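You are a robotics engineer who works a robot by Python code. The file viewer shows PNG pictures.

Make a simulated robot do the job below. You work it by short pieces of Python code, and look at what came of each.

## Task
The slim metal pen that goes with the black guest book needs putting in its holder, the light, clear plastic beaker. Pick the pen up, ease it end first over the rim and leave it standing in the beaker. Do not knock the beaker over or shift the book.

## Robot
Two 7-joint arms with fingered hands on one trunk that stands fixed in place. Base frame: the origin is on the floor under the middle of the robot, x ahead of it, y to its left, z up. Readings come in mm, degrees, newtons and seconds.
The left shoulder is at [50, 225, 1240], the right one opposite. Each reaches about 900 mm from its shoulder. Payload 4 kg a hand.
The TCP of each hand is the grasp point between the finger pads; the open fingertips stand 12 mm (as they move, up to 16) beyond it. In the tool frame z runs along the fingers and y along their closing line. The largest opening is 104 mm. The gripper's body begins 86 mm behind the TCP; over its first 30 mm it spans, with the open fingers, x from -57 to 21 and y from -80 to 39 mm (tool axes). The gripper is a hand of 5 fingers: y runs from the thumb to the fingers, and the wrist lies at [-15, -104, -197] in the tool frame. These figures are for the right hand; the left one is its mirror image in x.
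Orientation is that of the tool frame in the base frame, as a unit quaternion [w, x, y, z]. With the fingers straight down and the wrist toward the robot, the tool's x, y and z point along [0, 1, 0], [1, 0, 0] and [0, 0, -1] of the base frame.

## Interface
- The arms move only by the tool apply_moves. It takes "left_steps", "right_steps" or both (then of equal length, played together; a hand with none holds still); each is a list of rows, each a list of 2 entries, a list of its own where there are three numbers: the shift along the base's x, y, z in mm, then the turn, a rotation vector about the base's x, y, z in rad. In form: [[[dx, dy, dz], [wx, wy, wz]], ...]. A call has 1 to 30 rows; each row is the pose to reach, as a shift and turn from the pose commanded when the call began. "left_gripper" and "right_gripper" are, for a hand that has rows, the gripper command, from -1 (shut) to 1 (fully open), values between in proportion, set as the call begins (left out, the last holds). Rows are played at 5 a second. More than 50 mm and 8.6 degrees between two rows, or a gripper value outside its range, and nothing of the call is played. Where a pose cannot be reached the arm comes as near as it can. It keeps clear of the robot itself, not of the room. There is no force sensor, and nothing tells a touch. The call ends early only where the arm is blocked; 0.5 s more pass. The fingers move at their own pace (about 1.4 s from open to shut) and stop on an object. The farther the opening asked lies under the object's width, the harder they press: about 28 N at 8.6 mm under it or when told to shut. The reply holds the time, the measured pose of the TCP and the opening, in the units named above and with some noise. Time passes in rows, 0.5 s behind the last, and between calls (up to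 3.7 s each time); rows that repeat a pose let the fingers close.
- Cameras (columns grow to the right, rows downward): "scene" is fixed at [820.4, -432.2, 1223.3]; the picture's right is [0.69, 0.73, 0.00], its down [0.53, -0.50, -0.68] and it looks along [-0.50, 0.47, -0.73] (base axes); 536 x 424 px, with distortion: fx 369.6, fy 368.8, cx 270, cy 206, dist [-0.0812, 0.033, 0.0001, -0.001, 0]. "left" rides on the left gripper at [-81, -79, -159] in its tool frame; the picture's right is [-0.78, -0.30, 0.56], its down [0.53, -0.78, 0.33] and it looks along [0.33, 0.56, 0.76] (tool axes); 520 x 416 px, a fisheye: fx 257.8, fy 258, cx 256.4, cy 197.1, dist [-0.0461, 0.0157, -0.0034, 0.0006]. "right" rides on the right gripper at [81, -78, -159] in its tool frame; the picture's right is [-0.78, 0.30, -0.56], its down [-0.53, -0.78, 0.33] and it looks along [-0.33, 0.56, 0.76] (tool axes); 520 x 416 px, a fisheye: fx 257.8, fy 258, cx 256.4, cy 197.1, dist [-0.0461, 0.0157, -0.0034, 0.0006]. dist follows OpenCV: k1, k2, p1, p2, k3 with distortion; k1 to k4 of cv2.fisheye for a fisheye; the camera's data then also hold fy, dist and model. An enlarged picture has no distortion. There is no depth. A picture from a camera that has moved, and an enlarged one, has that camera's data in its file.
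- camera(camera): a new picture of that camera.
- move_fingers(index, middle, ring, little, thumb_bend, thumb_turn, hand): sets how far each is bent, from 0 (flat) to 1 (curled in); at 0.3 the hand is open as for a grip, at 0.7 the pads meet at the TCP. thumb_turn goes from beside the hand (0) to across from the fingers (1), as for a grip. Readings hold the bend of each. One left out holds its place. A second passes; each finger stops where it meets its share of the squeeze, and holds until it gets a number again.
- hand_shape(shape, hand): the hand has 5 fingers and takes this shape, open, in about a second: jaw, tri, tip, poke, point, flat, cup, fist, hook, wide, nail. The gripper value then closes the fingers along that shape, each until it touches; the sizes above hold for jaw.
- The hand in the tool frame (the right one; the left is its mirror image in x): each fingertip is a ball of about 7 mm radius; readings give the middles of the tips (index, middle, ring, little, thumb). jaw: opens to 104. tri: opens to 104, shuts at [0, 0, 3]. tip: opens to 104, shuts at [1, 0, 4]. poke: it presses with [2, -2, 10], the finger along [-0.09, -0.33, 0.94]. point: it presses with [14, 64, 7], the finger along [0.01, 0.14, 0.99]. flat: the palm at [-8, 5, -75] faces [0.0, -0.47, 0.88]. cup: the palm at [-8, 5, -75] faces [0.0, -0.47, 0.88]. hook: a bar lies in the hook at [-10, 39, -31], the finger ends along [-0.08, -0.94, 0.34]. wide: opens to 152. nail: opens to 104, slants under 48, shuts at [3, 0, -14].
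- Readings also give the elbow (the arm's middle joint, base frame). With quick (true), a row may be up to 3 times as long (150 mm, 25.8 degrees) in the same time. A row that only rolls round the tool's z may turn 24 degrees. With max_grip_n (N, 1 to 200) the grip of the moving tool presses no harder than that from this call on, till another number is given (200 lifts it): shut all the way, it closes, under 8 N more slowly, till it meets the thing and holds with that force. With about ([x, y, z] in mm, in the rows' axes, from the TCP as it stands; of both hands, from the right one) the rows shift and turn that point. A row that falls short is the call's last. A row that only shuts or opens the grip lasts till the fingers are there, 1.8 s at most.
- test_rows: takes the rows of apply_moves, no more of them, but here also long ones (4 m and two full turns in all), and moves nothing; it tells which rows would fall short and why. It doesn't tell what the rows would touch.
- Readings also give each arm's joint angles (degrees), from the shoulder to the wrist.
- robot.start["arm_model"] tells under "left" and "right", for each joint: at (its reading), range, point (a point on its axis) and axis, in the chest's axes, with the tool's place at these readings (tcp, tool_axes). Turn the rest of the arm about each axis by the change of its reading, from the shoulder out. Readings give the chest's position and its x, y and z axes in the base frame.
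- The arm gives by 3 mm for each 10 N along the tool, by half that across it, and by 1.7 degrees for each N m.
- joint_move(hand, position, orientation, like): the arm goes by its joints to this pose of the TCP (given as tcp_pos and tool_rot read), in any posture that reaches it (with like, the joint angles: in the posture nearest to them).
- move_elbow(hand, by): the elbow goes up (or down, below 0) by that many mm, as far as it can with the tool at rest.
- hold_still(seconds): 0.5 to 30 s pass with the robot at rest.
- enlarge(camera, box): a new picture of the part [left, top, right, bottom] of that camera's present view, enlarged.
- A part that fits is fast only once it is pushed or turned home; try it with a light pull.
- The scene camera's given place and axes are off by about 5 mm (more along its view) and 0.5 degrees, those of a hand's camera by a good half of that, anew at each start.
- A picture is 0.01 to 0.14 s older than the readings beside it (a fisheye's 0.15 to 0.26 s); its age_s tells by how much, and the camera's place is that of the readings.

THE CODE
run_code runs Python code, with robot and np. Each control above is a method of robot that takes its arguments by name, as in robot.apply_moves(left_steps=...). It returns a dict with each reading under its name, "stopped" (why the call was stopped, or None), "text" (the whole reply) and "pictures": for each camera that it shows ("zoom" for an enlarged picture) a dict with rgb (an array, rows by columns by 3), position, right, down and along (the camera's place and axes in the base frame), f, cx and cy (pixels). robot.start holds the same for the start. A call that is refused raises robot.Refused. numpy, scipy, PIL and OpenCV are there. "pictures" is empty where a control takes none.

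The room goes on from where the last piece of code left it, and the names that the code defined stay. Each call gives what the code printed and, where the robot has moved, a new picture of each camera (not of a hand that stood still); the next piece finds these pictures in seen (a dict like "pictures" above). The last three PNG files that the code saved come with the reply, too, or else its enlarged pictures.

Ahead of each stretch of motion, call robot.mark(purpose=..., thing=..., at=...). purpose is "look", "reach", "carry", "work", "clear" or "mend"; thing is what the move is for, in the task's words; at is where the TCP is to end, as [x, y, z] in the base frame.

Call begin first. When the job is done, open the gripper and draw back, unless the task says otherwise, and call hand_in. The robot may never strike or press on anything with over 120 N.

Request:
begin()

```text
The code runs in /workdir/runs/start0.
time_s: 0.0
left_tcp_pos: [523.5, 211.0, 809.8]
left_tool_rot: [0.0, 0.706, 0.708, 0.0]
left_gripper_width: 103.6
left_shape: jaw
left_bend: [0.3, 0.3, 0.3, 0.3, 0.3, 0.97]
left_fingertips: [[-6.5, 57.7, 3.3], [11.3, 58.9, 4.0], [28.4, 60.4, 0.1], [43.2, 56.9, -18.9], [0.2, -59.0, 1.9]]
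left_joint angles: [7.6, 13.0, -10.4, 106.9, 6.1, -75.6, 14.0]
left_elbow: [112.7, 300.6, 902.4]
right_tcp_pos: [596.7, -242.2, 767.4]
right_tool_rot: [0.0, 0.707, 0.707, -0.001]
right_gripper_width: 103.5
right_shape: jaw
right_bend: [0.3, 0.3, 0.3, 0.3, 0.3, 0.97]
right_fingertips: [[5.8, 58.5, 3.2], [-11.6, 58.7, 3.5], [-28.0, 59.0, 0.3], [-43.3, 56.7, -18.7], [0.2, -59.1, 2.3]]
right_joint angles: [17.7, 17.7, -14.8, 86.8, 12.4, -63.8, 14.6]
right_elbow: [168.4, -326.5, 927.5]
chest position: [1.0, 0.1, 1240.1]
chest axes: [[1.0, 0.0, 0.0], [0.0, 1.0, 0.0], [0.0, 0.0, 1.0]]
at 0 s; pictures: scene, right, left
```

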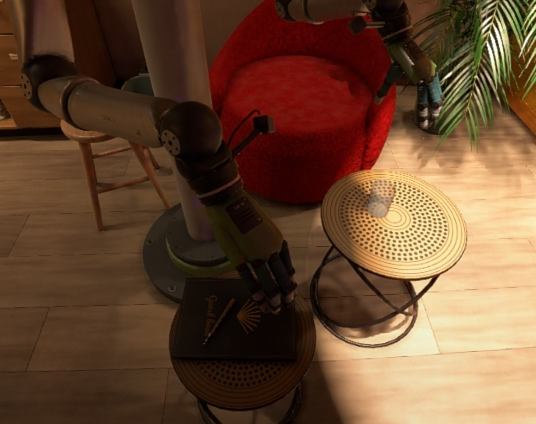

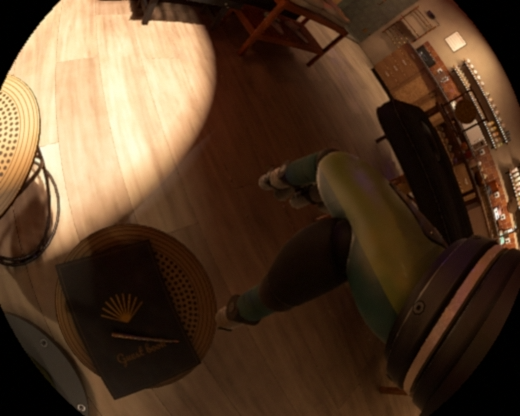

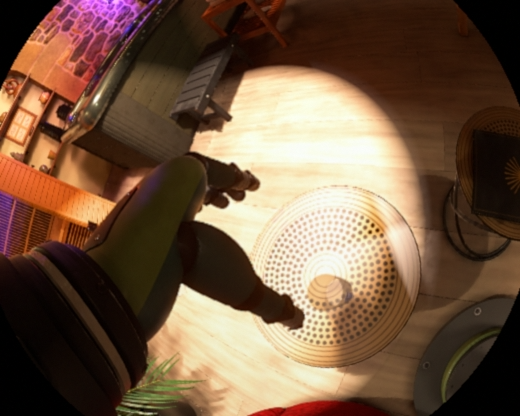

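```python
import numpy as np, cv2
from PIL import Image
print(robot.start.keys())
for k,v in robot.start['pictures'].items():
    print(k,{a:b for a,b in v.items() if a!='rgb'})
print(robot.start['arm_model'])
Z={}
def zoom(name,cam,box):
    r=robot.enlarge(camera=cam,box=box)
    p=r['pictures']['zoom']; Z[name]=p
    Image.fromarray(p['rgb']).save(name+'.png')
    print(name,p['rgb'].shape,{a:b for a,b in p.items() if a!='rgb'})
    return p
zoom('s_pen','scene',[180,270,280,370])
zoom('s_bk','scene',[345,165,415,235])
zoom('r_pen','right',[90,290,190,390])
```

```text
dict_keys(['stopped', 'text', 'time_s', 'left_tcp_pos', 'left_tool_rot', 'left_gripper_width', 'left_shape', 'left_bend', 'left_fingertips', 'left_joint angles', 'left_elbow', 'right_tcp_pos', 'right_tool_rot', 'right_gripper_width', 'right_shape', 'right_bend', 'right_fingertips', 'right_joint angles', 'right_elbow', 'chest position', 'chest axes', 'pictures', 'arm_model'])
scene {'position': array([ 820.4, -432.2, 1223.3]), 'right': array([0.6865, 0.7271, 0.    ]), 'down': array([ 0.5316, -0.5018, -0.6823]), 'along': array([-0.4962,  0.4684, -0.731 ]), 'f': 369.6, 'cx': 270.0, 'cy': 206.0, 'fy': 368.8, 'dist': array([-0.0812,  0.033 ,  0.0001, -0.001 ,  0.    ]), 'model': 'radial', 'age_s': 0.033}
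right {'position': array([ 518.3, -162.2,  926.1]), 'right': array([ 0.2955, -0.7752,  0.5584]), 'down': array([-0.7773, -0.5349, -0.3312]), 'along': array([ 0.5554, -0.3362, -0.7606]), 'f': 257.8, 'cx': 256.4, 'cy': 197.1, 'fy': 258.0, 'dist': array([-0.0461,  0.0157, -0.0034,  0.0006]), 'model': 'fisheye', 'age_s': 0.208}
left {'position': array([444.8, 129.7, 968.7]), 'right': array([-0.2961, -0.7757, -0.5573]), 'down': array([-0.7769,  0.535 , -0.3319]), 'along': array([ 0.5557,  0.3346, -0.7611]), 'f': 257.8, 'cx': 256.4, 'cy': 197.1, 'fy': 258.0, 'dist': array([-0.0461,  0.0157, -0.0034,  0.0006]), 'model': 'fisheye', 'age_s': 0.217}
{'left': {'at': [7.57, 12.96, -10.41, 106.92, 6.13, -75.59, 13.97], 'range': [[-66.0, 170.0], [-23.0, 147.0], [-147.0, 147.0], [2.0, 144.0], [-164.0, 164.0], [-115.0, 115.0], [-172.0, 172.0]], 'point': [[50.0, 155.0, 0.0], [50.0, 225.0, 0.0], [63.5, 248.6, -101.4], [114.5, 300.0, -336.3], [217.8, 278.6, -315.6], [419.9, 226.1, -233.3], [453.0, 226.1, -277.2]], 'axis': [[0.0, -1.0, 0.0], [0.9913, 0.0, 0.1317], [-0.1284, -0.2243, 0.966], [-0.1501, -0.9585, -0.2425], [-0.9005, 0.2338, -0.3667], [-0.1928, -0.9704, -0.1453], [-0.6017, 0.0, 0.7987]], 'slides': [False, False, False, False, False, False, False], 'tcp': [524.3, 211.1, -430.5], 'tool_axes': [[0.0, 1.0, 0.0001], [1.0, 0.0, -0.0001], [-0.0001, 0.0001, -1.0]]}, 'right': {'at': [17.73, 17.72, -14.81, 86.83, 12.45, -63.8, 14.61], 'range': [[-66.0, 170.0], [-23.0, 147.0], [-147.0, 147.0], [2.0, 144.0], [-164.0, 164.0], [-115.0, 115.0], [-172.0, 172.0]], 'point': [[50.0, -155.0, 0.0], [50.0, -225.0, 0.0], [80.5, -257.0, -95.3], [170.4, -326.7, -313.1], [276.5, -309.1, -313.6], [491.7, -258.4, -275.5], [524.8, -258.4, -319.4]], 'axis': [[0.0, -1.0, 0.0], [-0.9525, 0.0, -0.3045], [0.2901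, -0.3044, -0.9073], [0.1538, -0.9209, 0.3582], [0.9592, 0.2262, 0.1698], [0.2014, -0.9677, 0.1518], [0.6017, -0.0001, -0.7987]], 'slides': [False, False, False, False, False, False, False], 'tcp': [596.1, -243.4, -472.7], 'tool_axes': [[0.0002, 1.0, 0.0], [1.0, -0.0002, -0.0002], [-0.0002, 0.0, -1.0]]}}
s_pen (421, 536, 3) {'position': array([ 820.4, -432.2, 1223.3]), 'right': array([0.6865, 0.7271, 0.    ]), 'down': array([ 0.5316, -0.5018, -0.6823]), 'along': array([-0.4962,  0.4684, -0.731 ]), 'f': 1508.5, 'cx': 434.0, 'cy': -262.5, 'age_s': 0.033}
s_bk (421, 536, 3) {'position': array([ 820.4, -432.2, 1223.3]), 'right': array([0.6865, 0.7271, 0.    ]), 'down': array([ 0.5316, -0.5018, -0.6823]), 'along': array([-0.4962,  0.4684, -0.731 ]), 'f': 2188.7, 'cx': -390.5, 'cy': 246.7, 'age_s': 0.033}
r_pen (520, 520, 3) {'position': array([ 518.3, -162.2,  926.1]), 'right': array([ 0.2955, -0.7752,  0.5584]), 'down': array([-0.7773, -0.5349, -0.3312]), 'along': array([ 0.5554, -0.3362, -0.7606]), 'f': 611.4, 'cx': 672.1, 'cy': -238.2, 'age_s': 0.208}
at 0 s; pictures: s_pen.png, s_bk.png, r_pen.png
```

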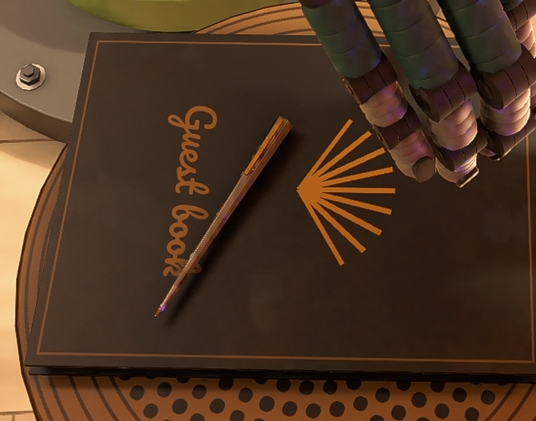

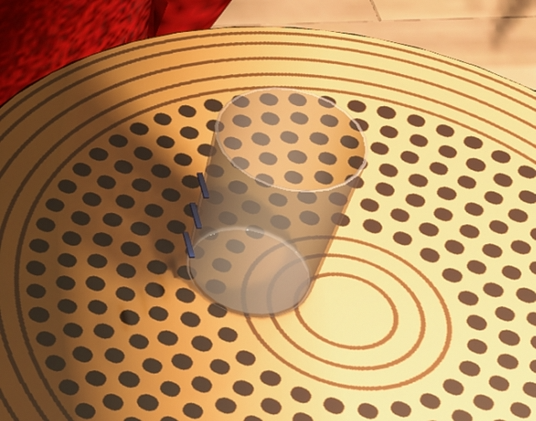

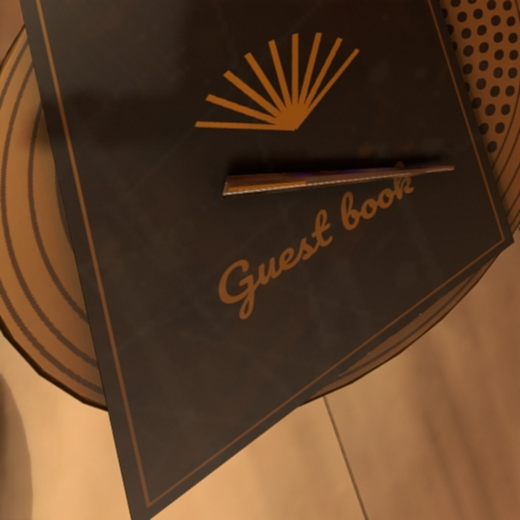

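```python
zoom('l_bk','left',[295,255,365,325])
zoom('s_pen2','scene',[190,285,255,355])
zoom('r_tab','right',[0,70,100,270])
```

```text
l_bk (520, 520, 3) {'position': array([444.8, 129.7, 968.7]), 'right': array([-0.2961, -0.7757, -0.5573]), 'down': array([-0.7769,  0.535 , -0.3319]), 'along': array([ 0.5557,  0.3346, -0.7611]), 'f': 1431.3, 'cx': -211.8, 'cy': -330.2, 'age_s': 0.217}
s_pen2 (421, 536, 3) {'position': array([ 820.4, -432.2, 1223.3]), 'right': array([0.6865, 0.7271, 0.    ]), 'down': array([ 0.5316, -0.5018, -0.6823]), 'along': array([-0.4962,  0.4684, -0.731 ]), 'f': 2154.3, 'cx': 548.3, 'cy': -463.0, 'age_s': 0.033}
r_tab (520, 520, 3) {'position': array([ 518.3, -162.2,  926.1]), 'right': array([ 0.2955, -0.7752,  0.5584]), 'down': array([-0.7773, -0.5349, -0.3312]), 'along': array([ 0.5554, -0.3362, -0.7606]), 'f': 196.5, 'cx': 421.1, 'cy': 421.1, 'age_s': 0.208}
at 0 s; pictures: l_bk.png, s_pen2.png, r_tab.png
```

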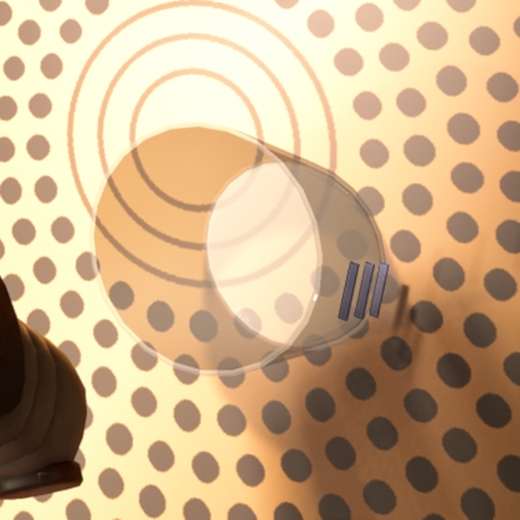

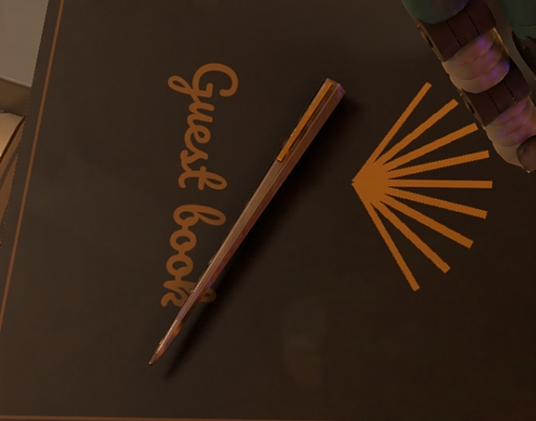

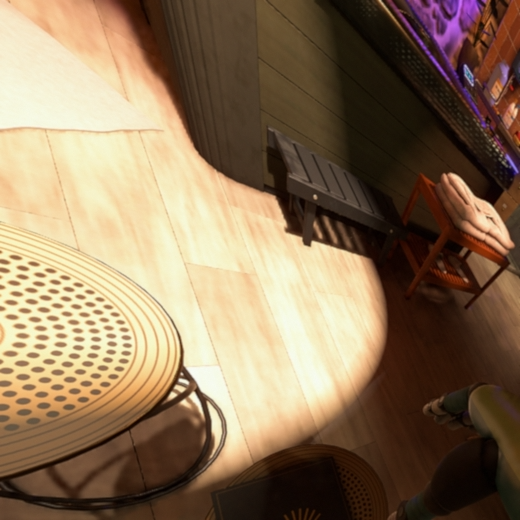

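```python
def ray(p,u,v):
    if p.get('model')=='fisheye':
        K=np.array([[p['f'],0,p['cx']],[0,p['fy'],p['cy']],[0,0,1]])
        x,y=cv2.fisheye.undistortPoints(np.array([[[u,v]]],float),K,np.array(p['dist']))[0,0]
    elif p.get('model')=='radial':
        K=np.array([[p['f'],0,p['cx']],[0,p['fy'],p['cy']],[0,0,1]])
        x,y=cv2.undistortPoints(np.array([[[u,v]]],float),K,np.array(p['dist']))[0,0]
    else:
        x=(u-p['cx'])/p['f'];y=(v-p['cy'])/p['f']
    d=x*np.array(p['right'])+y*np.array(p['down'])+np.array(p['along'])
    return np.array(p['position'],float),d/np.linalg.norm(d)
def tri(*rs):
    A=np.zeros((3,3));b=np.zeros(3)
    for o,d in rs:
        M=np.eye(3)-np.outer(d,d);A+=M;b+=M@o
    x=np.linalg.solve(A,b)
    return x,[round(float(np.linalg.norm(np.cross(x-o,d))),1) for o,d in rs]
def onz(r,z):
    o,d=r;return o+d*(z-o[2])/d[2]
def proj(p,X):
    X=np.array(X,float)-p['position']
    c=np.array([X@p['right'],X@p['down'],X@p['along']])
    if p.get('model')=='fisheye':
        K=np.array([[p['f'],0,p['cx']],[0,p['fy'],p['cy']],[0,0,1]])
        return cv2.fisheye.distortPoints(np.array([[c[:2]/c[2]]]),K,np.array(p['dist']))[0,0]
    if p.get('model')=='radial':
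        K=np.array([[p['f'],0,p['cx']],[0,p['fy'],p['cy']],[0,0,1]])
        return cv2.projectPoints(c[None],np.zeros(3),np.zeros(3),K,np.array(p['dist']))[0][0,0]
    return np.array([p['cx']+p['f']*c[0]/c[2],p['cy']+p['f']*c[1]/c[2]])
np.set_printoptions(precision=1,suppress=True)
s2=Z['s_pen2'];s1=Z['s_pen'];rp=Z['r_pen']
print('tip',tri(ray(s2,150,365),ray(rp,454,168)))
print('cap',tri(ray(s2,337,86),ray(rp,224,185)))
print('fan',tri(ray(s2,353,182),ray(rp,297,129)))
print('fan1',tri(ray(s2,429,84),ray(rp,196,124)))
print('fan9',tri(ray(s2,416,290),ray(rp,358,50)))
print('corner',tri(ray(s1,97,41),ray(rp,148,506)))
print('corner',tri(ray(s1,38,353),ray(rp,504,240)))
sb=Z['s_bk'];lb=Z['l_bk']
print('rim',tri(ray(sb,291,140),ray(lb,207,251)))
print('bot',tri(ray(sb,249,271),ray(lb,295,256)))
print('centre of table',tri(ray(sb,347,311),ray(lb,196,139)))
zoom('l_book','left',[450,110,520,250])
zoom('r_pen2','right',[105,310,185,365])
zoom('s_all','scene',[160,160,480,424])
```

```text
tip (array([ 494.4, -325.1,  457. ]), [3.2, 3.2])
cap (array([ 454.4, -206.2,  456.2]), [3.8, 3.8])
fan (array([ 487.3, -226.1,  450.4]), [3.8, 3.8])
fan1 (array([ 474.6, -176.5,  447. ]), [3.9, 3.9])
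fan9 (array([ 535.5, -235.5,  446.9]), [3.4, 3.4])
corner (array([ 337.9, -252.5,  457.2]), [3.6, 3.6])
corner (array([ 467. , -378.2,  453.5]), [3.1, 3.1])
rim (array([513.1, 266.9, 538.5]), [7.5, 7.5])
bot (array([513.2, 266.1, 452.9]), [7.4, 7.4])
centre of table (array([559.6, 280.2, 450.6]), [7.1, 7.1])
l_book (520, 520, 3) {'position': array([444.8, 129.7, 968.7]), 'right': array([-0.3, -0.8, -0.6]), 'down': array([-0.8,  0.5, -0.3]), 'along': array([ 0.6,  0.3, -0.8]), 'f': 511.3, 'cx': -488.8, 'cy': 330.6, 'age_s': 0.217}
r_pen2 (520, 520, 3) {'position': array([ 518.3, -162.2,  926.1]), 'right': array([ 0.3, -0.8,  0.6]), 'down': array([-0.8, -0.5, -0.3]), 'along': array([ 0.6, -0.3, -0.8]), 'f': 964.3, 'cx': 817.9, 'cy': -428.8, 'age_s': 0.208}
s_all (421, 536, 3) {'position': array([ 820.4, -432.2, 1223.3]), 'right': array([0.7, 0.7, 0. ]), 'down': array([ 0.5, -0.5, -0.7]), 'along': array([-0.5,  0.5, -0.7]), 'f': 564.9, 'cx': 186.5, 'cy': 72.2, 'age_s': 0.033}
at 0 s; pictures: l_book.png, r_pen2.png, s_all.png
```

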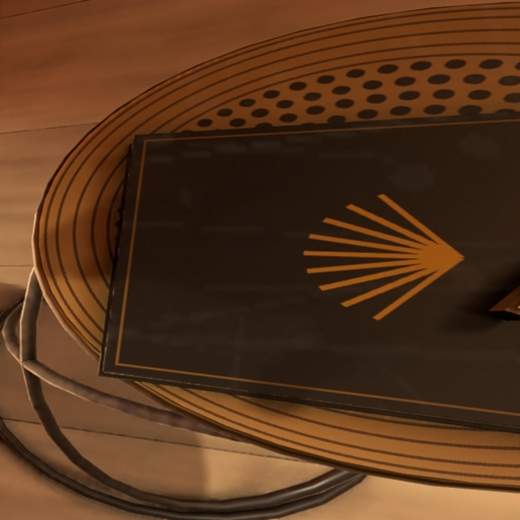

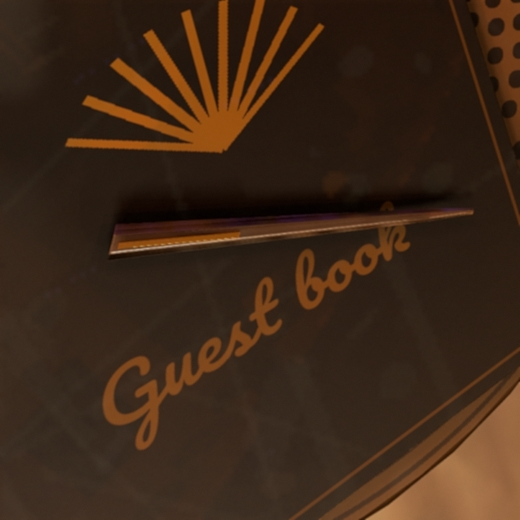

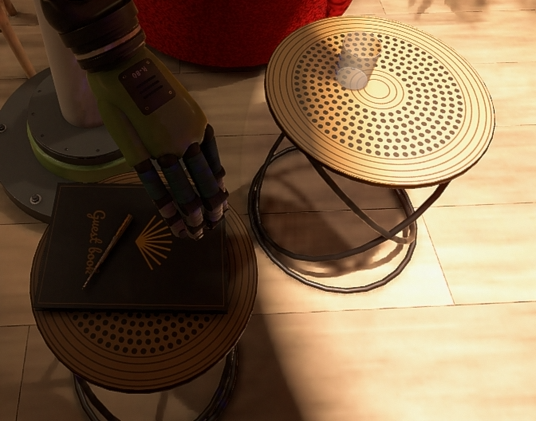

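```python
np.set_printoptions(precision=3,suppress=True)
from scipy.spatial.transform import Rotation as Rot
def q2R(q): return Rot.from_quat([q[1],q[2],q[3],q[0]]).as_matrix()
R0=q2R(robot.start['right_tool_rot']);P0=np.array(robot.start['right_tcp_pos'])
for z in (460,452,445,440):
  for roll in (0,10):
    yaw=np.radians(18.6)
    Rt=Rot.from_rotvec([0,0,yaw]).as_matrix()@R0@Rot.from_rotvec([0,-np.radians(roll),0]).as_matrix()
    T=np.array([474,-265,z])
    w=T+Rt@np.array([-15,-104,-197])
    r=robot.test_rows(right_steps=[[list(T-P0),list(Rot.from_matrix(Rt@R0.T).as_rotvec())]])
    print(z,roll,np.linalg.norm(w-[50,-225,1240]),r['text'])
zoom('s_fing','scene',[240,250,320,325])
zoom('r_fing','right',[200,140,360,340])
zoom('s_lfing','scene',[365,60,455,140])
```

```text
460 0 675.5938645015304 every row is in reach
right fingertips at the last pose, as now bent (base frame): [[526.0, -242.0, 457.0], [533.0, -258.0, 456.0], [538.0, -274.0, 460.0], [541.0, -289.0, 479.0], [417.0, -285.0, 458.0]]
460 10 667.2203269778654 every row is in reach
right fingertips at the last pose, as now bent (base frame): [[527.0, -243.0, 456.0], [533.0, -258.0, 458.0], [538.0, -274.0, 465.0], [540.0, -285.0, 486.0], [418.0, -285.0, 458.0]]
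452 0 682.5074233965497 every row is in reach
right fingertips at the last pose, as now bent (base frame): [[526.0, -242.0, 449.0], [533.0, -258.0, 448.0], [538.0, -274.0, 452.0], [541.0, -289.0, 471.0], [417.0, -285.0, 450.0]]
452 10 674.2249384936895 every row is in reach
right fingertips at the last pose, as now bent (base frame): [[527.0, -243.0, 448.0], [533.0, -258.0, 450.0], [538.0, -274.0, 457.0], [540.0, -285.0, 478.0], [418.0, -285.0, 450.0]]
445 0 688.5760902585652 right hand would fall short: row 1 (row 1: the arm is stretched; short by 11.0 mm and 1.0 degrees; no clear posture reaches the last pose from here)
right fingertips at the last pose, as now bent (base frame): [[526.0, -242.0, 442.0], [533.0, -258.0, 441.0], [538.0, -274.0, 445.0], [541.0, -289.0, 464.0], [417.0, -285.0, 443.0]]
445 10 680.3719811778648 every row is in reach
right fingertips at the last pose, as now bent (base frame): [[527.0, -243.0, 441.0], [533.0, -258.0, 443.0], [538.0, -274.0, 450.0], [540.0, -285.0, 471.0], [418.0, -285.0, 443.0]]
440 0 692.921606569116 right hand would fall short: row 1 (row 1: the arm is stretched; short by 18.0 mm and 1.0 degrees; no clear posture reaches the last pose from here)
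right fingertips at the last pose, as now bent (base frame): [[526.0, -242.0, 437.0], [533.0, -258.0, 436.0], [538.0, -274.0, 440.0], [541.0, -289.0, 459.0], [417.0, -285.0, 438.0]]
440 10 684.7727521728459 right hand would fall short: row 1 (row 1: the arm is stretched; short by 6.0 mm and 0.0 degrees; no clear posture reaches the last pose from here)
right fingertips at the last pose, as now bent (base frame): [[527.0, -243.0, 436.0], [533.0, -258.0, 438.0], [538.0, -274.0, 445.0], [540.0, -285.0, 466.0], [418.0, -285.0, 438.0]]
s_fing (421, 536, 3) {'position': array([ 820.4, -432.2, 1223.3]), 'right': array([0.686, 0.727, 0.   ]), 'down': array([ 0.532, -0.502, -0.682]), 'along': array([-0.496,  0.468, -0.731]), 'f': 2040.8, 'cx': 211.9, 'cy': -243.7, 'age_s': 0.033}
r_fing (520, 520, 3) {'position': array([ 518.3, -162.2,  926.1]), 'right': array([ 0.295, -0.775,  0.558]), 'down': array([-0.777, -0.535, -0.331]), 'along': array([ 0.555, -0.336, -0.761]), 'f': 565.7, 'cx': 192.4, 'cy': 136.1, 'age_s': 0.208}
s_lfing (421, 536, 3) {'position': array([ 820.4, -432.2, 1223.3]), 'right': array([0.686, 0.727, 0.   ]), 'down': array([ 0.532, -0.502, -0.682]), 'along': array([-0.496,  0.468, -0.731]), 'f': 1848.2, 'cx': -449.0, 'cy': 754.4, 'age_s': 0.033}
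at 0 s; pictures: scene, s_fing.png, r_fing.png, s_lfing.png
```

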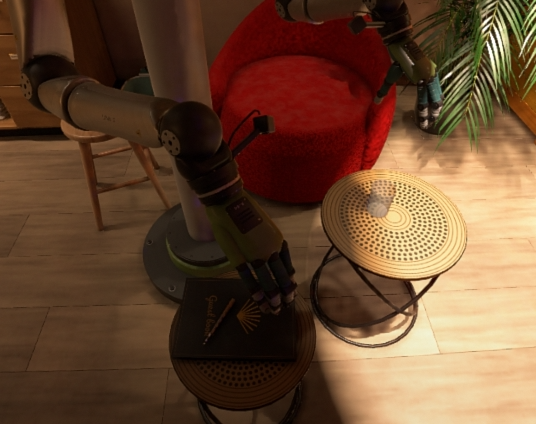

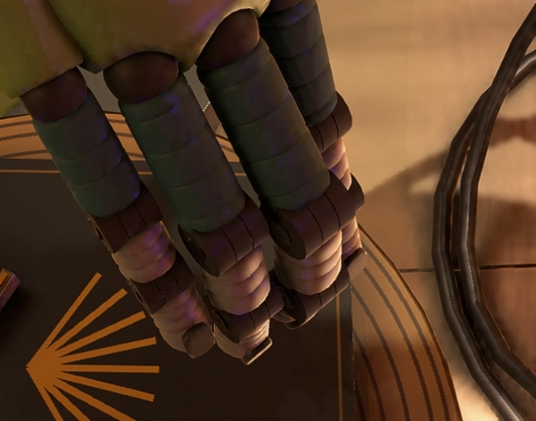

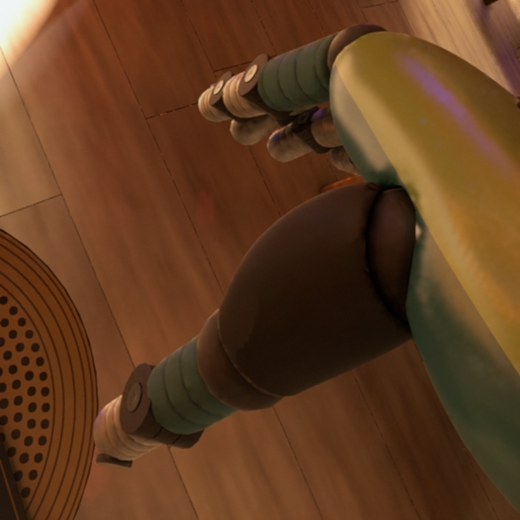

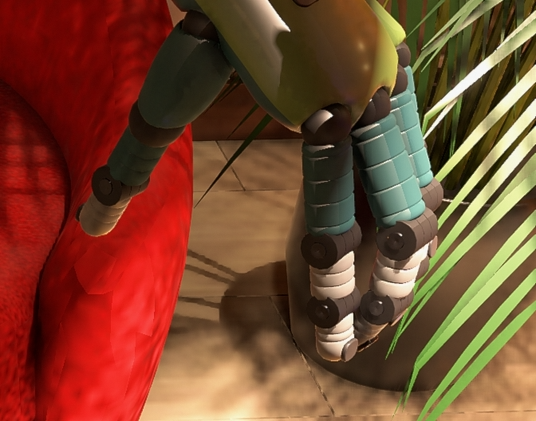

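```python
zoom('s_base','scene',[135,200,245,310])
zoom('l_base','left',[410,290,520,410])
zoom('r_base','right',[10,315,110,415])
```

```text
s_base (421, 536, 3) {'position': array([ 820.4, -432.2, 1223.3]), 'right': array([0.686, 0.727, 0.   ]), 'down': array([ 0.532, -0.502, -0.682]), 'along': array([-0.496,  0.468, -0.731]), 'f': 1390.8, 'cx': 572.7, 'cy': 22.9, 'age_s': 0.033}
l_base (520, 520, 3) {'position': array([444.8, 129.7, 968.7]), 'right': array([-0.296, -0.776, -0.557]), 'down': array([-0.777,  0.535, -0.332]), 'along': array([ 0.556,  0.335, -0.761]), 'f': 305.9, 'cx': -136.2, 'cy': -136.2, 'age_s': 0.217}
r_base (520, 520, 3) {'position': array([ 518.3, -162.2,  926.1]), 'right': array([ 0.295, -0.775,  0.558]), 'down': array([-0.777, -0.535, -0.331]), 'along': array([ 0.555, -0.336, -0.761]), 'f': 331.9, 'cx': 711.6, 'cy': -192.0, 'age_s': 0.208}
at 0 s; pictures: s_base.png, l_base.png, r_base.png
```

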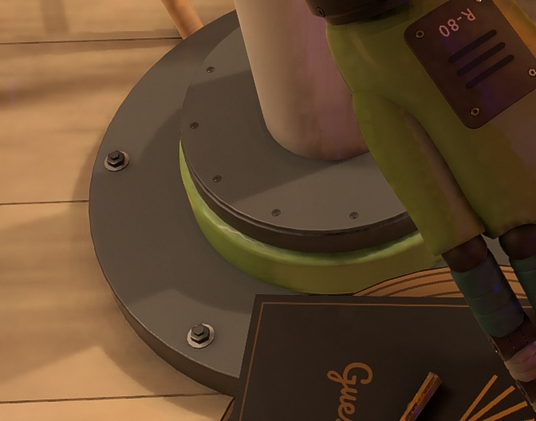

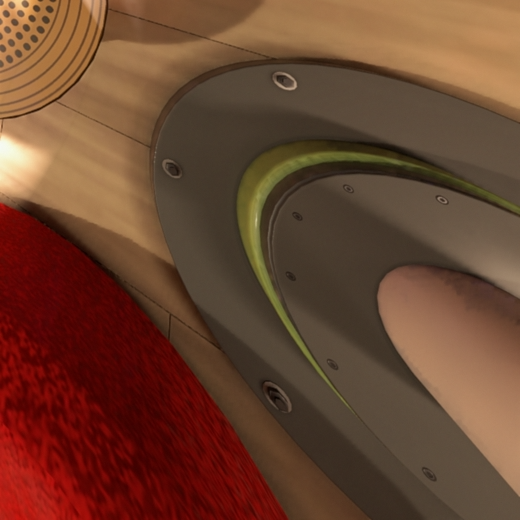

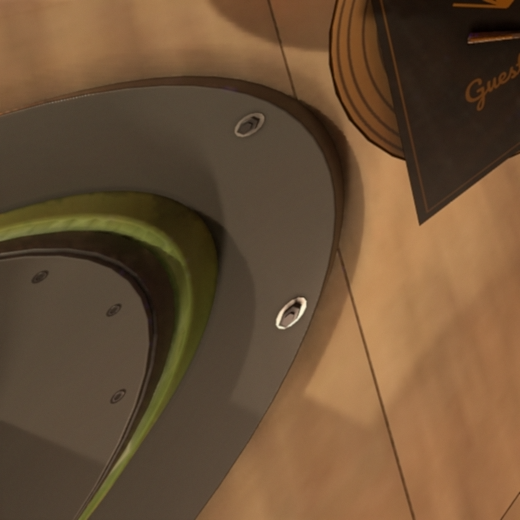

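```python
np.set_printoptions(precision=1,suppress=True)
sB,lB,rB=Z['s_base'],Z['l_base'],Z['r_base']
print(tri(ray(sB,201,335.5),ray(rB,249.5,125)))
print(tri(ray(sB,116.5,160.5),ray(rB,291,314)))
for p,uv in [(sB,(201,335.5)),(sB,(116.5,160.5)),(rB,(249.5,125)),(rB,(291,314)),(lB,(284.5,81)),(lB,(172,169)),(lB,(277,397))]:
    X=onz(ray(p,*uv),30);print(X,np.hypot(*X[:2]),np.degrees(np.arctan2(X[1],X[0])))
for p,uv in [(sB,(210,70)),(sB,(194,125.5)),(sB,(217,178.5)),(sB,(276,212.5)),(sB,(353.5,215.5)),(rB,(40.5,276.5)),(rB,(113.5,310)),(rB,(118,396.5)),(lB,(442,200)),(lB,(348,188.5)),(lB,(297.5,216)),(lB,(290.5,276)),(lB,(333,364)),(lB,(429,473.5))]:
    X=onz(ray(p,*uv),100);print(X,np.hypot(*X[:2]),np.degrees(np.arctan2(X[1],X[0])))
lk=Z['l_book']
print(tri(ray(s2,353,182),ray(rp,297,129),ray(lk,464,258)))
print(tri(ray(s2,429,84),ray(rp,196,124),ray(lk,375,319)))
print(tri(ray(s2,416,290),ray(rp,358,50),ray(lk,380,195)))
```

```text
(array([ 355.1, -199.4,  467.6]), [95.6, 95.6])
(array([ 252.1, -235.9,  486.4]), [51.2, 51.2])
[  64.5 -214.6   30. ] 224.05075848631878 -73.26504786551072
[-179.  -162.8   30. ] 242.0103158587128 -137.7173009602283
[229.1 -50.   30. ] 234.5103125791541 -12.307166034226096
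[  62.3 -239.1   30. ] 247.07348959793353 -75.39744683340099
[230.2 -57.9  30. ] 237.33643613549404 -14.11513625417056
[150.9 179.   30. ] 234.12321350151996 49.86532187082438
[-92.8 228.1  30. ] 246.2749504000767 112.1485838155066
[-158.6  -42.2  100. ] 164.11941697637775 -165.08417866016686
[-105.3  -96.6  100. ] 142.95174958710336 -137.46170743195194
[ -31.5 -117.3  100. ] 121.49389413947847 -105.04368850224887
[ 43.1 -98.4 100. ] 107.41612379355148 -66.32884611640522
[ 98.1 -45.3 100. ] 108.08452404349003 -24.786406259420772
[119.    4.7 100. ] 119.10986953522098 2.2562273808846447
[ 98.4 -70.5 100. ] 121.0340172761172 -35.630395455750055
[  42.6 -126.4  100. ] 133.33839870139988 -71.38626802599279
[102.9 -87.  100. ] 134.70685822421987 -40.22490154416447
[123.7 -11.9 100. ] 124.26528232220284 -5.5106363454652145
[103.9  62.7 100. ] 121.37444787491891 31.082358081324703
[ 49.2 118.1 100. ] 127.95306422046362 67.36977197164474
[-25.6 137.6 100. ] 139.95414231710527 100.53056191350124
[-100.7  118.3  100. ] 155.3049218840164 130.4080296882193
(array([ 483.4, -225.8,  443.1]), [5.6, 3.8, 4.3])
(array([ 471.4, -176.2,  442.1]), [5.6, 3.2, 4.0])
(array([ 532.8, -235.6,  442. ]), [5.0, 3.0, 3.9])
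at 0 s; pictures: none, as the robot has not moved
```

```python
from scipy.optimize import least_squares
rt=Z['r_tab']
# observations: (camera id, picture, (u,v), point name)
OBS=[]
def ob(c,p,name,u,v,s=1.0): OBS.append((c,p,name,u,v,s))
ob('s',sB,('B',-75),201,335.5);ob('s',sB,('B',-135),116.5,160.5)
ob('r',rB,('B',-15),249.5,125);ob('r',rB,('B',-75),291,314)
ob('l',lB,('B',-15),284.5,81);ob('l',lB,('B',45),172,169);ob('l',lB,('B',105),277,397)
for a,uv in zip([-150,-120,-90,-60,-30],[(210,70),(194,125.5),(217,178.5),(276,212.5),(353.5,215.5)]): ob('s',sB,('S',a),*uv)
for a,uv in zip([0,-30,-60],[(40.5,276.5),(113.5,310),(118,396.5)]): ob('r',rB,('S',a),*uv)
for a,uv in zip([-30,0,30,60,90,120],[(442,200),(348,188.5),(297.5,216),(290.5,276),(333,364),(429,473.5)]): ob('l',lB,('S',a),*uv)
for n,a,b,c in [('fan',(353,182),(297,129),(464,258)),('fan1',(429,84),(196,124),(375,319)),('fan9',(416,290),(358,50),(380,195))]:
    ob('s',s2,('K',n),*a,1.5);ob('r',rp,('K',n),*b);ob('l',lk,('K',n),*c)
ob('s',s1,('K','c1'),97,41);ob('r',rp,('K','c1'),148,506)
ob('s',s1,('K','c2'),38,353);ob('r',rp,('K','c2'),504,240)
ob('s',s2,('P','tip'),150,365,2);ob('r',rp,('P','tip'),454,168,1.5)
ob('s',s2,('P','cap'),337,86,3);ob('r',rp,('P','cap'),224,185,2)
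ob('s',sb,('P','rim'),291,140,3);ob('l',lb,('P','rim'),207,251,3)
ob('s',sb,('P','bot'),249,271,3);ob('l',lb,('P','bot'),295,256,3)
ob('s',sb,('P','tc'),347,311,2);ob('l',lb,('P','tc'),196,139,2)
def adj(p,c,e):
    # e: 6 params (shift, rotvec) in camera axes
    Rc=np.array([p['right'],p['down'],p['along']]).T
    U,_,Vt=np.linalg.svd(Rc);Rc=U@Vt
    Rn=Rc@Rot.from_rotvec(e[3:]).as_matrix()
    q=dict(p);q['position']=np.array(p['position'])+Rc@e[:3];q['right'],q['down'],q['along']=Rn.T
    return q
def BA(OBS,verbose=True):
    names=sorted({o[2] for o in OBS if o[2][0] in 'KP'})
    x0=list(np.zeros(18))+[240,30,0,138,138,0,445]
    idx={}
    for n in names:
        X,_=tri(*[ray(o[1],o[3],o[4]) for o in OBS if o[2]==n]) if sum(o[2]==n for o in OBS)>1 else (onz(ray(*[(o[1],o[3],o[4]) for o in OBS if o[2]==n][0]),445),0)
        idx[n]=len(x0);x0+=list(X[:2] if n[0]=='K' else X)
    def pt(x,n):
        if n[0]=='B':a=np.radians(n[1]+x[20]);return np.array([x[18]*np.cos(a),x[18]*np.sin(a),x[19]])
        if n[0]=='S':a=np.radians(n[1]+x[23]);return np.array([x[21]*np.cos(a),x[21]*np.sin(a),x[22]])
        if n[0]=='K':return np.array([x[idx[n]],x[idx[n]+1],x[24]])
        return x[idx[n]:idx[n]+3]
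    ci={'s':0,'r':6,'l':12}
    def f(x):
        r=[]
        for c,p,n,u,v,s in OBS:
            r+=list((proj(adj(p,c,x[ci[c]:ci[c]+6]),pt(x,n))-[u,v])/s)
        r+=list(x[0:3]/[4,4,7])+list(x[3:6]/np.radians(.45))
        for k in (6,12): r+=list(x[k:k+3]/2.5)+list(x[k+3:k+6]/np.radians(.3))
        r+=[x[20]/.3,x[23]/.3]
        return np.array(r)
    s=least_squares(f,np.array(x0,float),x_scale='jac')
    x=s.x;C=np.linalg.inv(s.jac.T@s.jac);sd=np.sqrt(np.diag(C))
    if verbose:
        print('cost',s.cost,'n',len(s.fun),len(x))
        for c in ci: print(c,x[ci[c]:ci[c]+3],np.degrees(x[ci[c]+3:ci[c]+6]).round(2).tolist())
        print(x[18:25],sd[18:25])
        for n in names: print(n,pt(x,n),sd[idx[n]:idx[n]+(2 if n[0]=='K' else 3)])
        print('big',[(o[0],o[2],s.fun[2*i:2*i+2].round(1).tolist()) for i,o in enumerate(OBS) if np.abs(s.fun[2*i:2*i+2]).max()>1.5])
    return {c:x[ci[c]:ci[c]+6] for c in ci},{n:pt(x,n) for n in names}
E,PT=BA(OBS)
```

```text
cost 58.75981939862587 n 108 50
s [-5.1 -1.3 -1.4] [-0.23, -0.28, 0.24]
r [-1.6  3.7  1.3] [-0.36, 0.25, 0.52]
l [-3.4 -2.6  0.2] [0.35, 0.17, 0.33]
[243.5  55.6   2.6 142.3 145.7  -0.8 439. ] [1.3 6.2 0.2 0.7 5.5 0.2 3.2]
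('K', 'c1') [ 325.1 -256.4  439. ] [1.6 1.4]
('K', 'c2') [ 458.  -385.5  439. ] [2.  2.1]
('K', 'fan') [ 480.4 -230.6  439. ] [2.  1.4]
('K', 'fan1') [ 468.9 -180.3  439. ] [1.9 1.3]
('K', 'fan9') [ 530.2 -240.4  439. ] [2.2 1.6]
('P', 'bot') [513.1 263.1 449.4] [2.3 2.5 5.2]
('P', 'cap') [ 447.3 -210.   445. ] [2.  1.5 4.5]
('P', 'rim') [512.9 263.7 536.2] [2.2 2.6 4.8]
('P', 'tc') [559.8 276.2 448.9] [2.5 2.5 4.8]
('P', 'tip') [ 487.1 -331.1  445.5] [2.1 1.9 3.6]
big [('l', ('B', 105), [-1.6, -0.6])]
at 0 s; pictures: none, as the robot has not moved
```

```python
import inspect
def BA(OBS,verbose=True,ps=1.0):
    names=sorted({o[2] for o in OBS if o[2][0] in 'KP'})
    x0=list(np.zeros(18))+[240,30,0,138,138,0,445]
    idx={}
    for n in names:
        oo=[o for o in OBS if o[2]==n]
        X=tri(*[ray(o[1],o[3],o[4]) for o in oo])[0] if len(oo)>1 else onz(ray(oo[0][1],oo[0][3],oo[0][4]),445)
        idx[n]=len(x0);x0+=list(X[:2] if n[0]=='K' else X)
    def pt(x,n):
        if n[0]=='B':a=np.radians(n[1]+x[20]);return np.array([x[18]*np.cos(a),x[18]*np.sin(a),x[19]])
        if n[0]=='S':a=np.radians(n[1]+x[23]);return np.array([x[21]*np.cos(a),x[21]*np.sin(a),x[22]])
        if n[0]=='K':return np.array([x[idx[n]],x[idx[n]+1],x[24]])
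        return x[idx[n]:idx[n]+3]
    ci={'s':0,'r':6,'l':12}
    def f(x):
        r=[]
        for c,p,n,u,v,s in OBS:
            r+=list((proj(adj(p,c,x[ci[c]:ci[c]+6]),pt(x,n))-[u,v])/(s*ps))
        r+=list(x[0:3]/[4,4,7])+list(x[3:6]/np.radians(.45))
        for k in (6,12): r+=list(x[k:k+3]/2.5)+list(x[k+3:k+6]/np.radians(.3))
        return np.array(r)
    s=least_squares(f,np.array(x0,float),x_scale='jac')
    x=s.x;C=np.linalg.inv(s.jac.T@s.jac);sd=np.sqrt(np.diag(C))
    if verbose:
        print('cost',s.cost,'n',len(s.fun),len(x))
        for c in ci: print(c,x[ci[c]:ci[c]+3],np.degrees(x[ci[c]+3:ci[c]+6]).round(2).tolist())
        print(x[18:25],sd[18:25])
        for n in names: print(n,pt(x,n),sd[idx[n]:idx[n]+(2 if n[0]=='K' else 3)])
        print('big',[(o[0],o[2],s.fun[2*i:2*i+2].round(1).tolist()) for i,o in enumerate(OBS) if np.abs(s.fun[2*i:2*i+2]).max()>1.5])
    return {c:x[ci[c]:ci[c]+6] for c in ci},{n:pt(x,n) for n in names}
E,PT=BA(OBS)
zoom('s_pen3','scene',[215,292,245,322])
zoom('s_pen4','scene',[193,320,223,350])
zoom('r_pen3','right',[106,318,146,352])
```

```text
cost 7.201310008069976 n 106 50
s [-1.3 -0.2 -0.4] [-0.05, -0.48, -0.34]
r [-2.4  2.6  0.8] [0.08, -0.12, 0.29]
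l [-3.3 -1.9 -0.3] [-0.05, -0.14, 0.12]
[243.   56.9   3.5 142.2 147.   -0.2 438.7] [1.3 6.2 0.2 0.7 5.4 0.2 3.2]
('K', 'c1') [ 326.7 -254.4  438.7] [1.6 1.4]
('K', 'c2') [ 461.1 -382.1  438.7] [2.1 2.1]
('K', 'fan') [ 481.8 -227.1  438.7] [2.  1.5]
('K', 'fan1') [ 469.8 -177.   438.7] [1.9 1.4]
('K', 'fan9') [ 531.7 -236.4  438.7] [2.2 1.7]
('P', 'bot') [510.  265.3 453.1] [2.3 2.6 5.2]
('P', 'cap') [ 448.5 -206.9  444.9] [2.1 1.6 4.5]
('P', 'rim') [509.9 265.4 539.8] [2.2 2.6 4.8]
('P', 'tc') [556.4 278.7 452.6] [2.5 2.5 4.8]
('P', 'tip') [ 489.5 -327.6  444.9] [2.2 2.  3.6]
big []
s_pen3 (421, 536, 3) {'position': array([ 820.4, -432.2, 1223.3]), 'right': array([0.7, 0.7, 0. ]), 'down': array([ 0.5, -0.5, -0.7]), 'along': array([-0.5,  0.5, -0.7]), 'f': 5061.5, 'cx': 819.5, 'cy': -1185.8, 'age_s': 0.033}
s_pen4 (421, 536, 3) {'position': array([ 820.4, -432.2, 1223.3]), 'right': array([0.7, 0.7, 0. ]), 'down': array([ 0.5, -0.5, -0.7]), 'along': array([-0.5,  0.5, -0.7]), 'f': 4990.5, 'cx': 1114.3, 'cy': -1556.1, 'age_s': 0.033}
r_pen3 (520, 520, 3) {'position': array([ 518.3, -162.2,  926.1]), 'right': array([ 0.3, -0.8,  0.6]), 'down': array([-0.8, -0.5, -0.3]), 'along': array([ 0.6, -0.3, -0.8]), 'f': 1725.4, 'cx': 1396.4, 'cy': -938.7, 'age_s': 0.208}
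at 0 s; pictures: s_pen3.png, s_pen4.png, r_pen3.png
```

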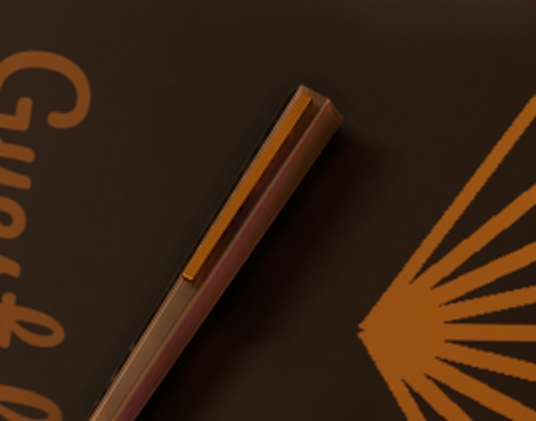

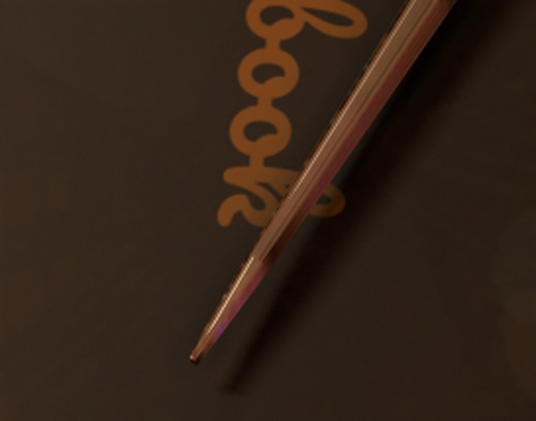

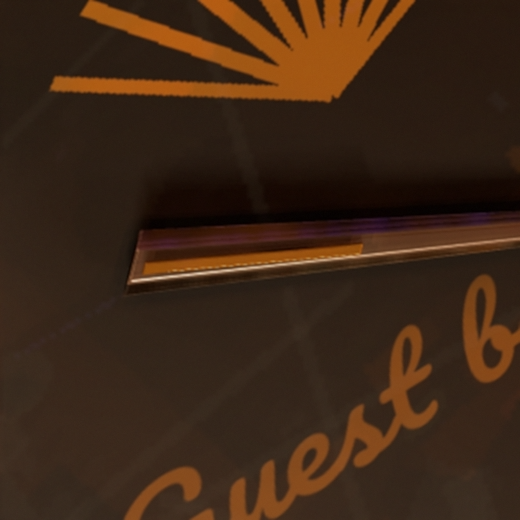

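```python
RD=np.array([[0,1,0],[1,0,0],[0,0,-1.]]).T
def Rx(d):return Rot.from_rotvec([np.radians(d),0,0]).as_matrix()
def Ry(d):return Rot.from_rotvec([0,np.radians(d),0]).as_matrix()
def Rz(d):return Rot.from_rotvec([0,0,np.radians(d)]).as_matrix()
CMD={'right':(np.array(robot.start['right_tcp_pos']),RD.copy()),'left':(np.array(robot.start['left_tcp_pos']),RD.copy())}
def row(h,P,R):
    P0,R0=CMD[h]
    return [[float(a) for a in np.array(P)-P0],[float(a) for a in Rot.from_matrix(R@R0.T).as_rotvec()]]
cap,tip=PT[('P','cap')],PT[('P','tip')]
u=(tip-cap);L=np.linalg.norm(u);u/=L
yaw=np.degrees(np.arctan2(u[0],-u[1]));print(L,yaw)
for s in (55,60,65):
  for roll in (0,4,8):
    for z in (450,446):
      Rt=Rz(yaw)@RD@Ry(-roll);G=cap+u*s;G[2]=z
      w=G+Rt@np.array([-15,-104,-197])
      r=robot.test_rows(right_steps=[row('right',G,Rt)])
      print(s,roll,z,round(np.linalg.norm(w-[50,-225,1240]),1),r['text'].split('\n')[0])
for tilt,yw,H in [(45,0,(480,100,660)),(55,10,(480,100,660)),(60,15,(470,110,660)),(65,15,(470,110,680))]:
    RR=Rz(yw)@Rx(tilt)@RD; RL=Rz(yw)@Rx(tilt-90)@RD
    H=np.array(H,float);HL=H+RR[:,0]*46
    r=robot.test_rows(right_steps=[row('right',H-[0,150,0],RR),row('right',H,RR),row('right',H,RR)],left_steps=[row('left',HL+RR[:,0]*60,RL),row('left',HL+RR[:,0]*60,RL),row('left',HL,RL)])
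    print(tilt,yw,r['text']); print(RR[:,0],RL[:,2])
print(r.keys())
```

```text
127.47260932790981 18.759938497386592
55 0 450 680.0 every row is in reach
55 0 446 683.5 every row is in reach
55 4 450 675.9 every row is in reach
55 4 446 679.4 every row is in reach
55 8 450 673.0 every row is in reach
55 8 446 676.5 every row is in reach
60 0 450 681.3 every row is in reach
60 0 446 684.8 right hand would fall short: row 1 (row 1: the arm is stretched; short by 6.0 mm and 0.0 degrees; no clear posture reaches the last pose from here)
60 4 450 677.2 every row is in reach
60 4 446 680.7 every row is in reach
60 8 450 674.2 every row is in reach
60 8 446 677.7 every row is in reach
65 0 450 682.7 every row is in reach
65 0 446 686.2 right hand would fall short: row 1 (row 1: the arm is stretched; short by 8.0 mm and 0.0 degrees; no clear posture reaches the last pose from here)
65 4 450 678.5 every row is in reach
65 4 446 682.0 every row is in reach
65 8 450 675.4 every row is in reach
65 8 446 678.9 every row is in reach
45 0 every row is in reach
left fingertips at the last pose, as now bent (base frame): [[539.0, 126.0, 694.0], [540.0, 138.0, 682.0], [541.0, 152.0, 672.0], [538.0, 176.0, 675.0], [422.0, 131.0, 691.0]]
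right fingertips at the last pose, as now bent (base frame): [[537.0, 105.0, 662.0], [538.0, 94.0, 649.0], [538.0, 79.0, 640.0], [536.0, 55.0, 643.0], [420.0, 100.0, 658.0]]
[0.  0.7 0.7] [ 0.  -0.7 -0.7]
55 10 every row is in reach
left fingertips at the last pose, as now bent (base frame): [[534.0, 130.0, 698.0], [533.0, 143.0, 688.0], [531.0, 159.0, 681.0], [524.0, 181.0, 688.0], [418.0, 115.0, 696.0]]
right fingertips at the last pose, as now bent (base frame): [[535.0, 115.0, 663.0], [538.0, 106.0, 649.0], [540.0, 93.0, 637.0], [543.0, 69.0, 636.0], [421.0, 90.0, 659.0]]
[-0.1  0.6  0.8] [ 0.1 -0.6 -0.8]
60 15 every row is in reach
left fingertips at the last pose, as now bent (base frame): [[523.0, 141.0, 700.0], [520.0, 155.0, 691.0], [516.0, 171.0, 685.0], [508.0, 192.0, 694.0], [408.0, 116.0, 698.0]]
right fingertips at the last pose, as now bent (base frame): [[524.0, 129.0, 664.0], [527.0, 122.0, 648.0], [530.0, 111.0, 636.0], [534.0, 87.0, 632.0], [412.0, 95.0, 659.0]]
[-0.1  0.5  0.9] [ 0.1 -0.5 -0.9]
65 15 every row is in reach
left fingertips at the last pose, as now bent (base frame): [[524.0, 137.0, 721.0], [521.0, 152.0, 713.0], [517.0, 169.0, 710.0], [509.0, 189.0, 720.0], [409.0, 113.0, 720.0]]
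right fingertips at the last pose, as now bent (base frame): [[524.0, 129.0, 684.0], [527.0, 123.0, 668.0], [529.0, 113.0, 654.0], [534.0, 89.0, 649.0], [412.0, 95.0, 679.0]]
[-0.1  0.4  0.9] [ 0.1 -0.4 -0.9]
dict_keys(['stopped', 'text', 'every row is in reach', 'left fingertips at the last pose, as now bent (base frame)', 'right fingertips at the last pose, as now bent (base frame)', 'pictures'])
at 0 s; pictures: scene
```

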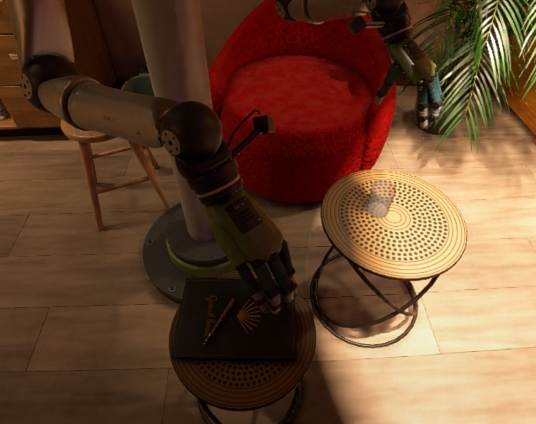

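```python
from scipy.spatial.transform import Slerp
CMD['right']=(np.array([596.3,-243.0,767.35]),RD.copy())
CMD['left']=(np.array([524.0,211.05,809.6]),RD.copy())
def ease(n): 
    t=np.arange(1,n+1)/n; return 0.75*(1-np.cos(np.pi*t))/2+0.25*t
def line(h,P,R,n,via=None):
    P0,R0=CMD[h];rv=Rot.from_matrix(R@R0.T).as_rotvec();out=[]
    for s in ease(n):
        if via is None: p=P0+(np.array(P)-P0)*s
        else: p=(1-s)**2*P0+2*s*(1-s)*np.array(via)+s*s*np.array(P)
        out.append((p,Rot.from_rotvec(rv*s).as_matrix()@R0))
    return out
LOG=[]
def show(r,hs=('right','left')):
    print('t',r.get('time_s'),'stopped',r['stopped'])
    for h in hs:
        if h+'_tcp_pos' not in r: continue
        Rm=q2R(r[h+'_tool_rot'])
        print(h,'tcp',r[h+'_tcp_pos'],'err',np.array(r[h+'_tcp_pos'])-CMD[h][0],'rot err',np.degrees(Rot.from_matrix(Rm@CMD[h][1].T).as_rotvec()),'w',r[h+'_gripper_width'])
        print('  tips',r[h+'_fingertips'],'bend',r[h+'_bend']);print('  q',r[h+'_joint angles'],'elbow',r[h+'_elbow'])
def play(right=None,left=None,test=False,**kw):
    a={}
    if right: a['right_steps']=[row('right',*x) for x in right]
    if left: a['left_steps']=[row('left',*x) for x in left]
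    if test:
        r=robot.test_rows(**a);print(r['text']);return r
    r=robot.apply_moves(**a,**kw)
    if right: CMD['right']=(np.array(right[-1][0],float),right[-1][1])
    if left: CMD['left']=(np.array(left[-1][0],float),left[-1][1])
    LOG.append(r);show(r,[h for h,x in (('right',right),('left',left)) if x])
    if r['stopped'] or 'short' in r['text']: print(r['text'])
    return r
def gv(w): return -1+2*w/104
RG=Rz(yaw)@RD@Ry(-5)
G=cap+u*58;G[2]=450
robot.mark(purpose='reach',thing='slim metal pen',at=[float(a) for a in G])
r=robot.hand_shape(shape='tri',hand='right');show(r,['right'])
r=play(right=line('right',G+[0,0,55],RG,10,via=G+[25,5,190]),right_gripper=gv(30))
print(r['pictures'].keys())
```

```text
t 0.9 stopped None
right tcp [596.7, -242.3, 767.4] err [0.4 0.7 0. ] rot err [-0.1  0.1  0. ] w 102.1
  tips [[8.9, 58.0, 2.4], [-8.7, 58.1, 3.6], [-24.0, -7.4, -50.0], [-36.8, -7.6, -56.5], [0.2, -59.1, 2.3]] bend [0.31, 0.3, 0.92, 0.92, 0.3, 0.97]
  q [17.7, 17.7, -14.8, 86.8, 12.4, -63.8, 14.6] elbow [168.4, -326.5, 927.5]
t 3.4 stopped None
right tcp [467.0, -262.2, 506.1] err [-0.2 -0.4  1.1] rot err [ 0.   0.3 -0. ] w 29.2
  tips [[8.8, 22.3, 3.9], [-9.2, 22.5, 3.9], [-25.1, -6.8, -55.5], [-36.9, -7.9, -62.1], [-0.2, -23.4, 2.3]] bend [0.59, 0.58, 0.95, 0.96, 0.59, 1.0]
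  q [9.0, 21.0, -31.8, 52.8, 27.6, -16.1, -6.8] elbow [118.6, -339.4, 914.9]
dict_keys([])
at 3 s; pictures: scene, right
```

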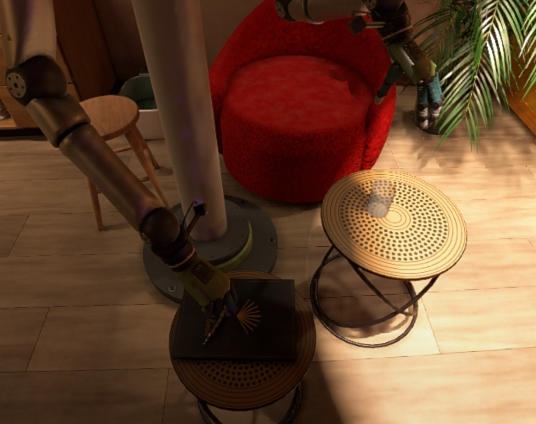

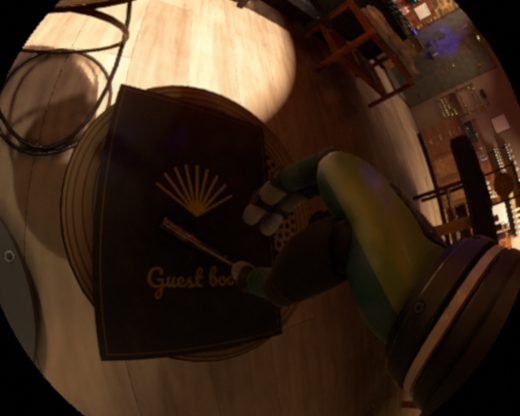

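```python
def zoomb(name,cam,box,g=0.6):
    p=zoom(name,cam,box)
    im=(255*(p['rgb']/255.)**g).astype(np.uint8);Image.fromarray(im).save(name+'.png');return p
np.set_printoptions(precision=1,suppress=True)
a1=zoomb('a1','right',[145,155,295,305])
a2=zoomb('a2','right',[85,70,305,375])
a3=zoomb('a3','scene',[185,275,275,360])
```

```text
a1 (520, 520, 3) {'position': array([ 363.2, -198.6,  656.9]), 'right': array([ 0.5, -0.6,  0.6]), 'down': array([-0.6, -0.8, -0.3]), 'along': array([ 0.7, -0.2, -0.7]), 'f': 782.3, 'cx': 393.2, 'cy': 139.1, 'age_s': 0.213}
a2 (520, 520, 3) {'position': array([ 363.2, -198.6,  656.9]), 'right': array([ 0.5, -0.6,  0.6]), 'down': array([-0.6, -0.8, -0.3]), 'along': array([ 0.7, -0.2, -0.7]), 'f': 293.1, 'cx': 380.3, 'cy': 198.3, 'age_s': 0.213}
a3 (421, 536, 3) {'position': array([ 820.4, -432.2, 1223.3]), 'right': array([0.7, 0.7, 0. ]), 'down': array([ 0.5, -0.5, -0.7]), 'along': array([-0.5,  0.5, -0.7]), 'f': 1778.1, 'cx': 463.2, 'cy': -333.8, 'age_s': 0.038}
at 3 s; pictures: a1.png, a2.png, a3.png
```

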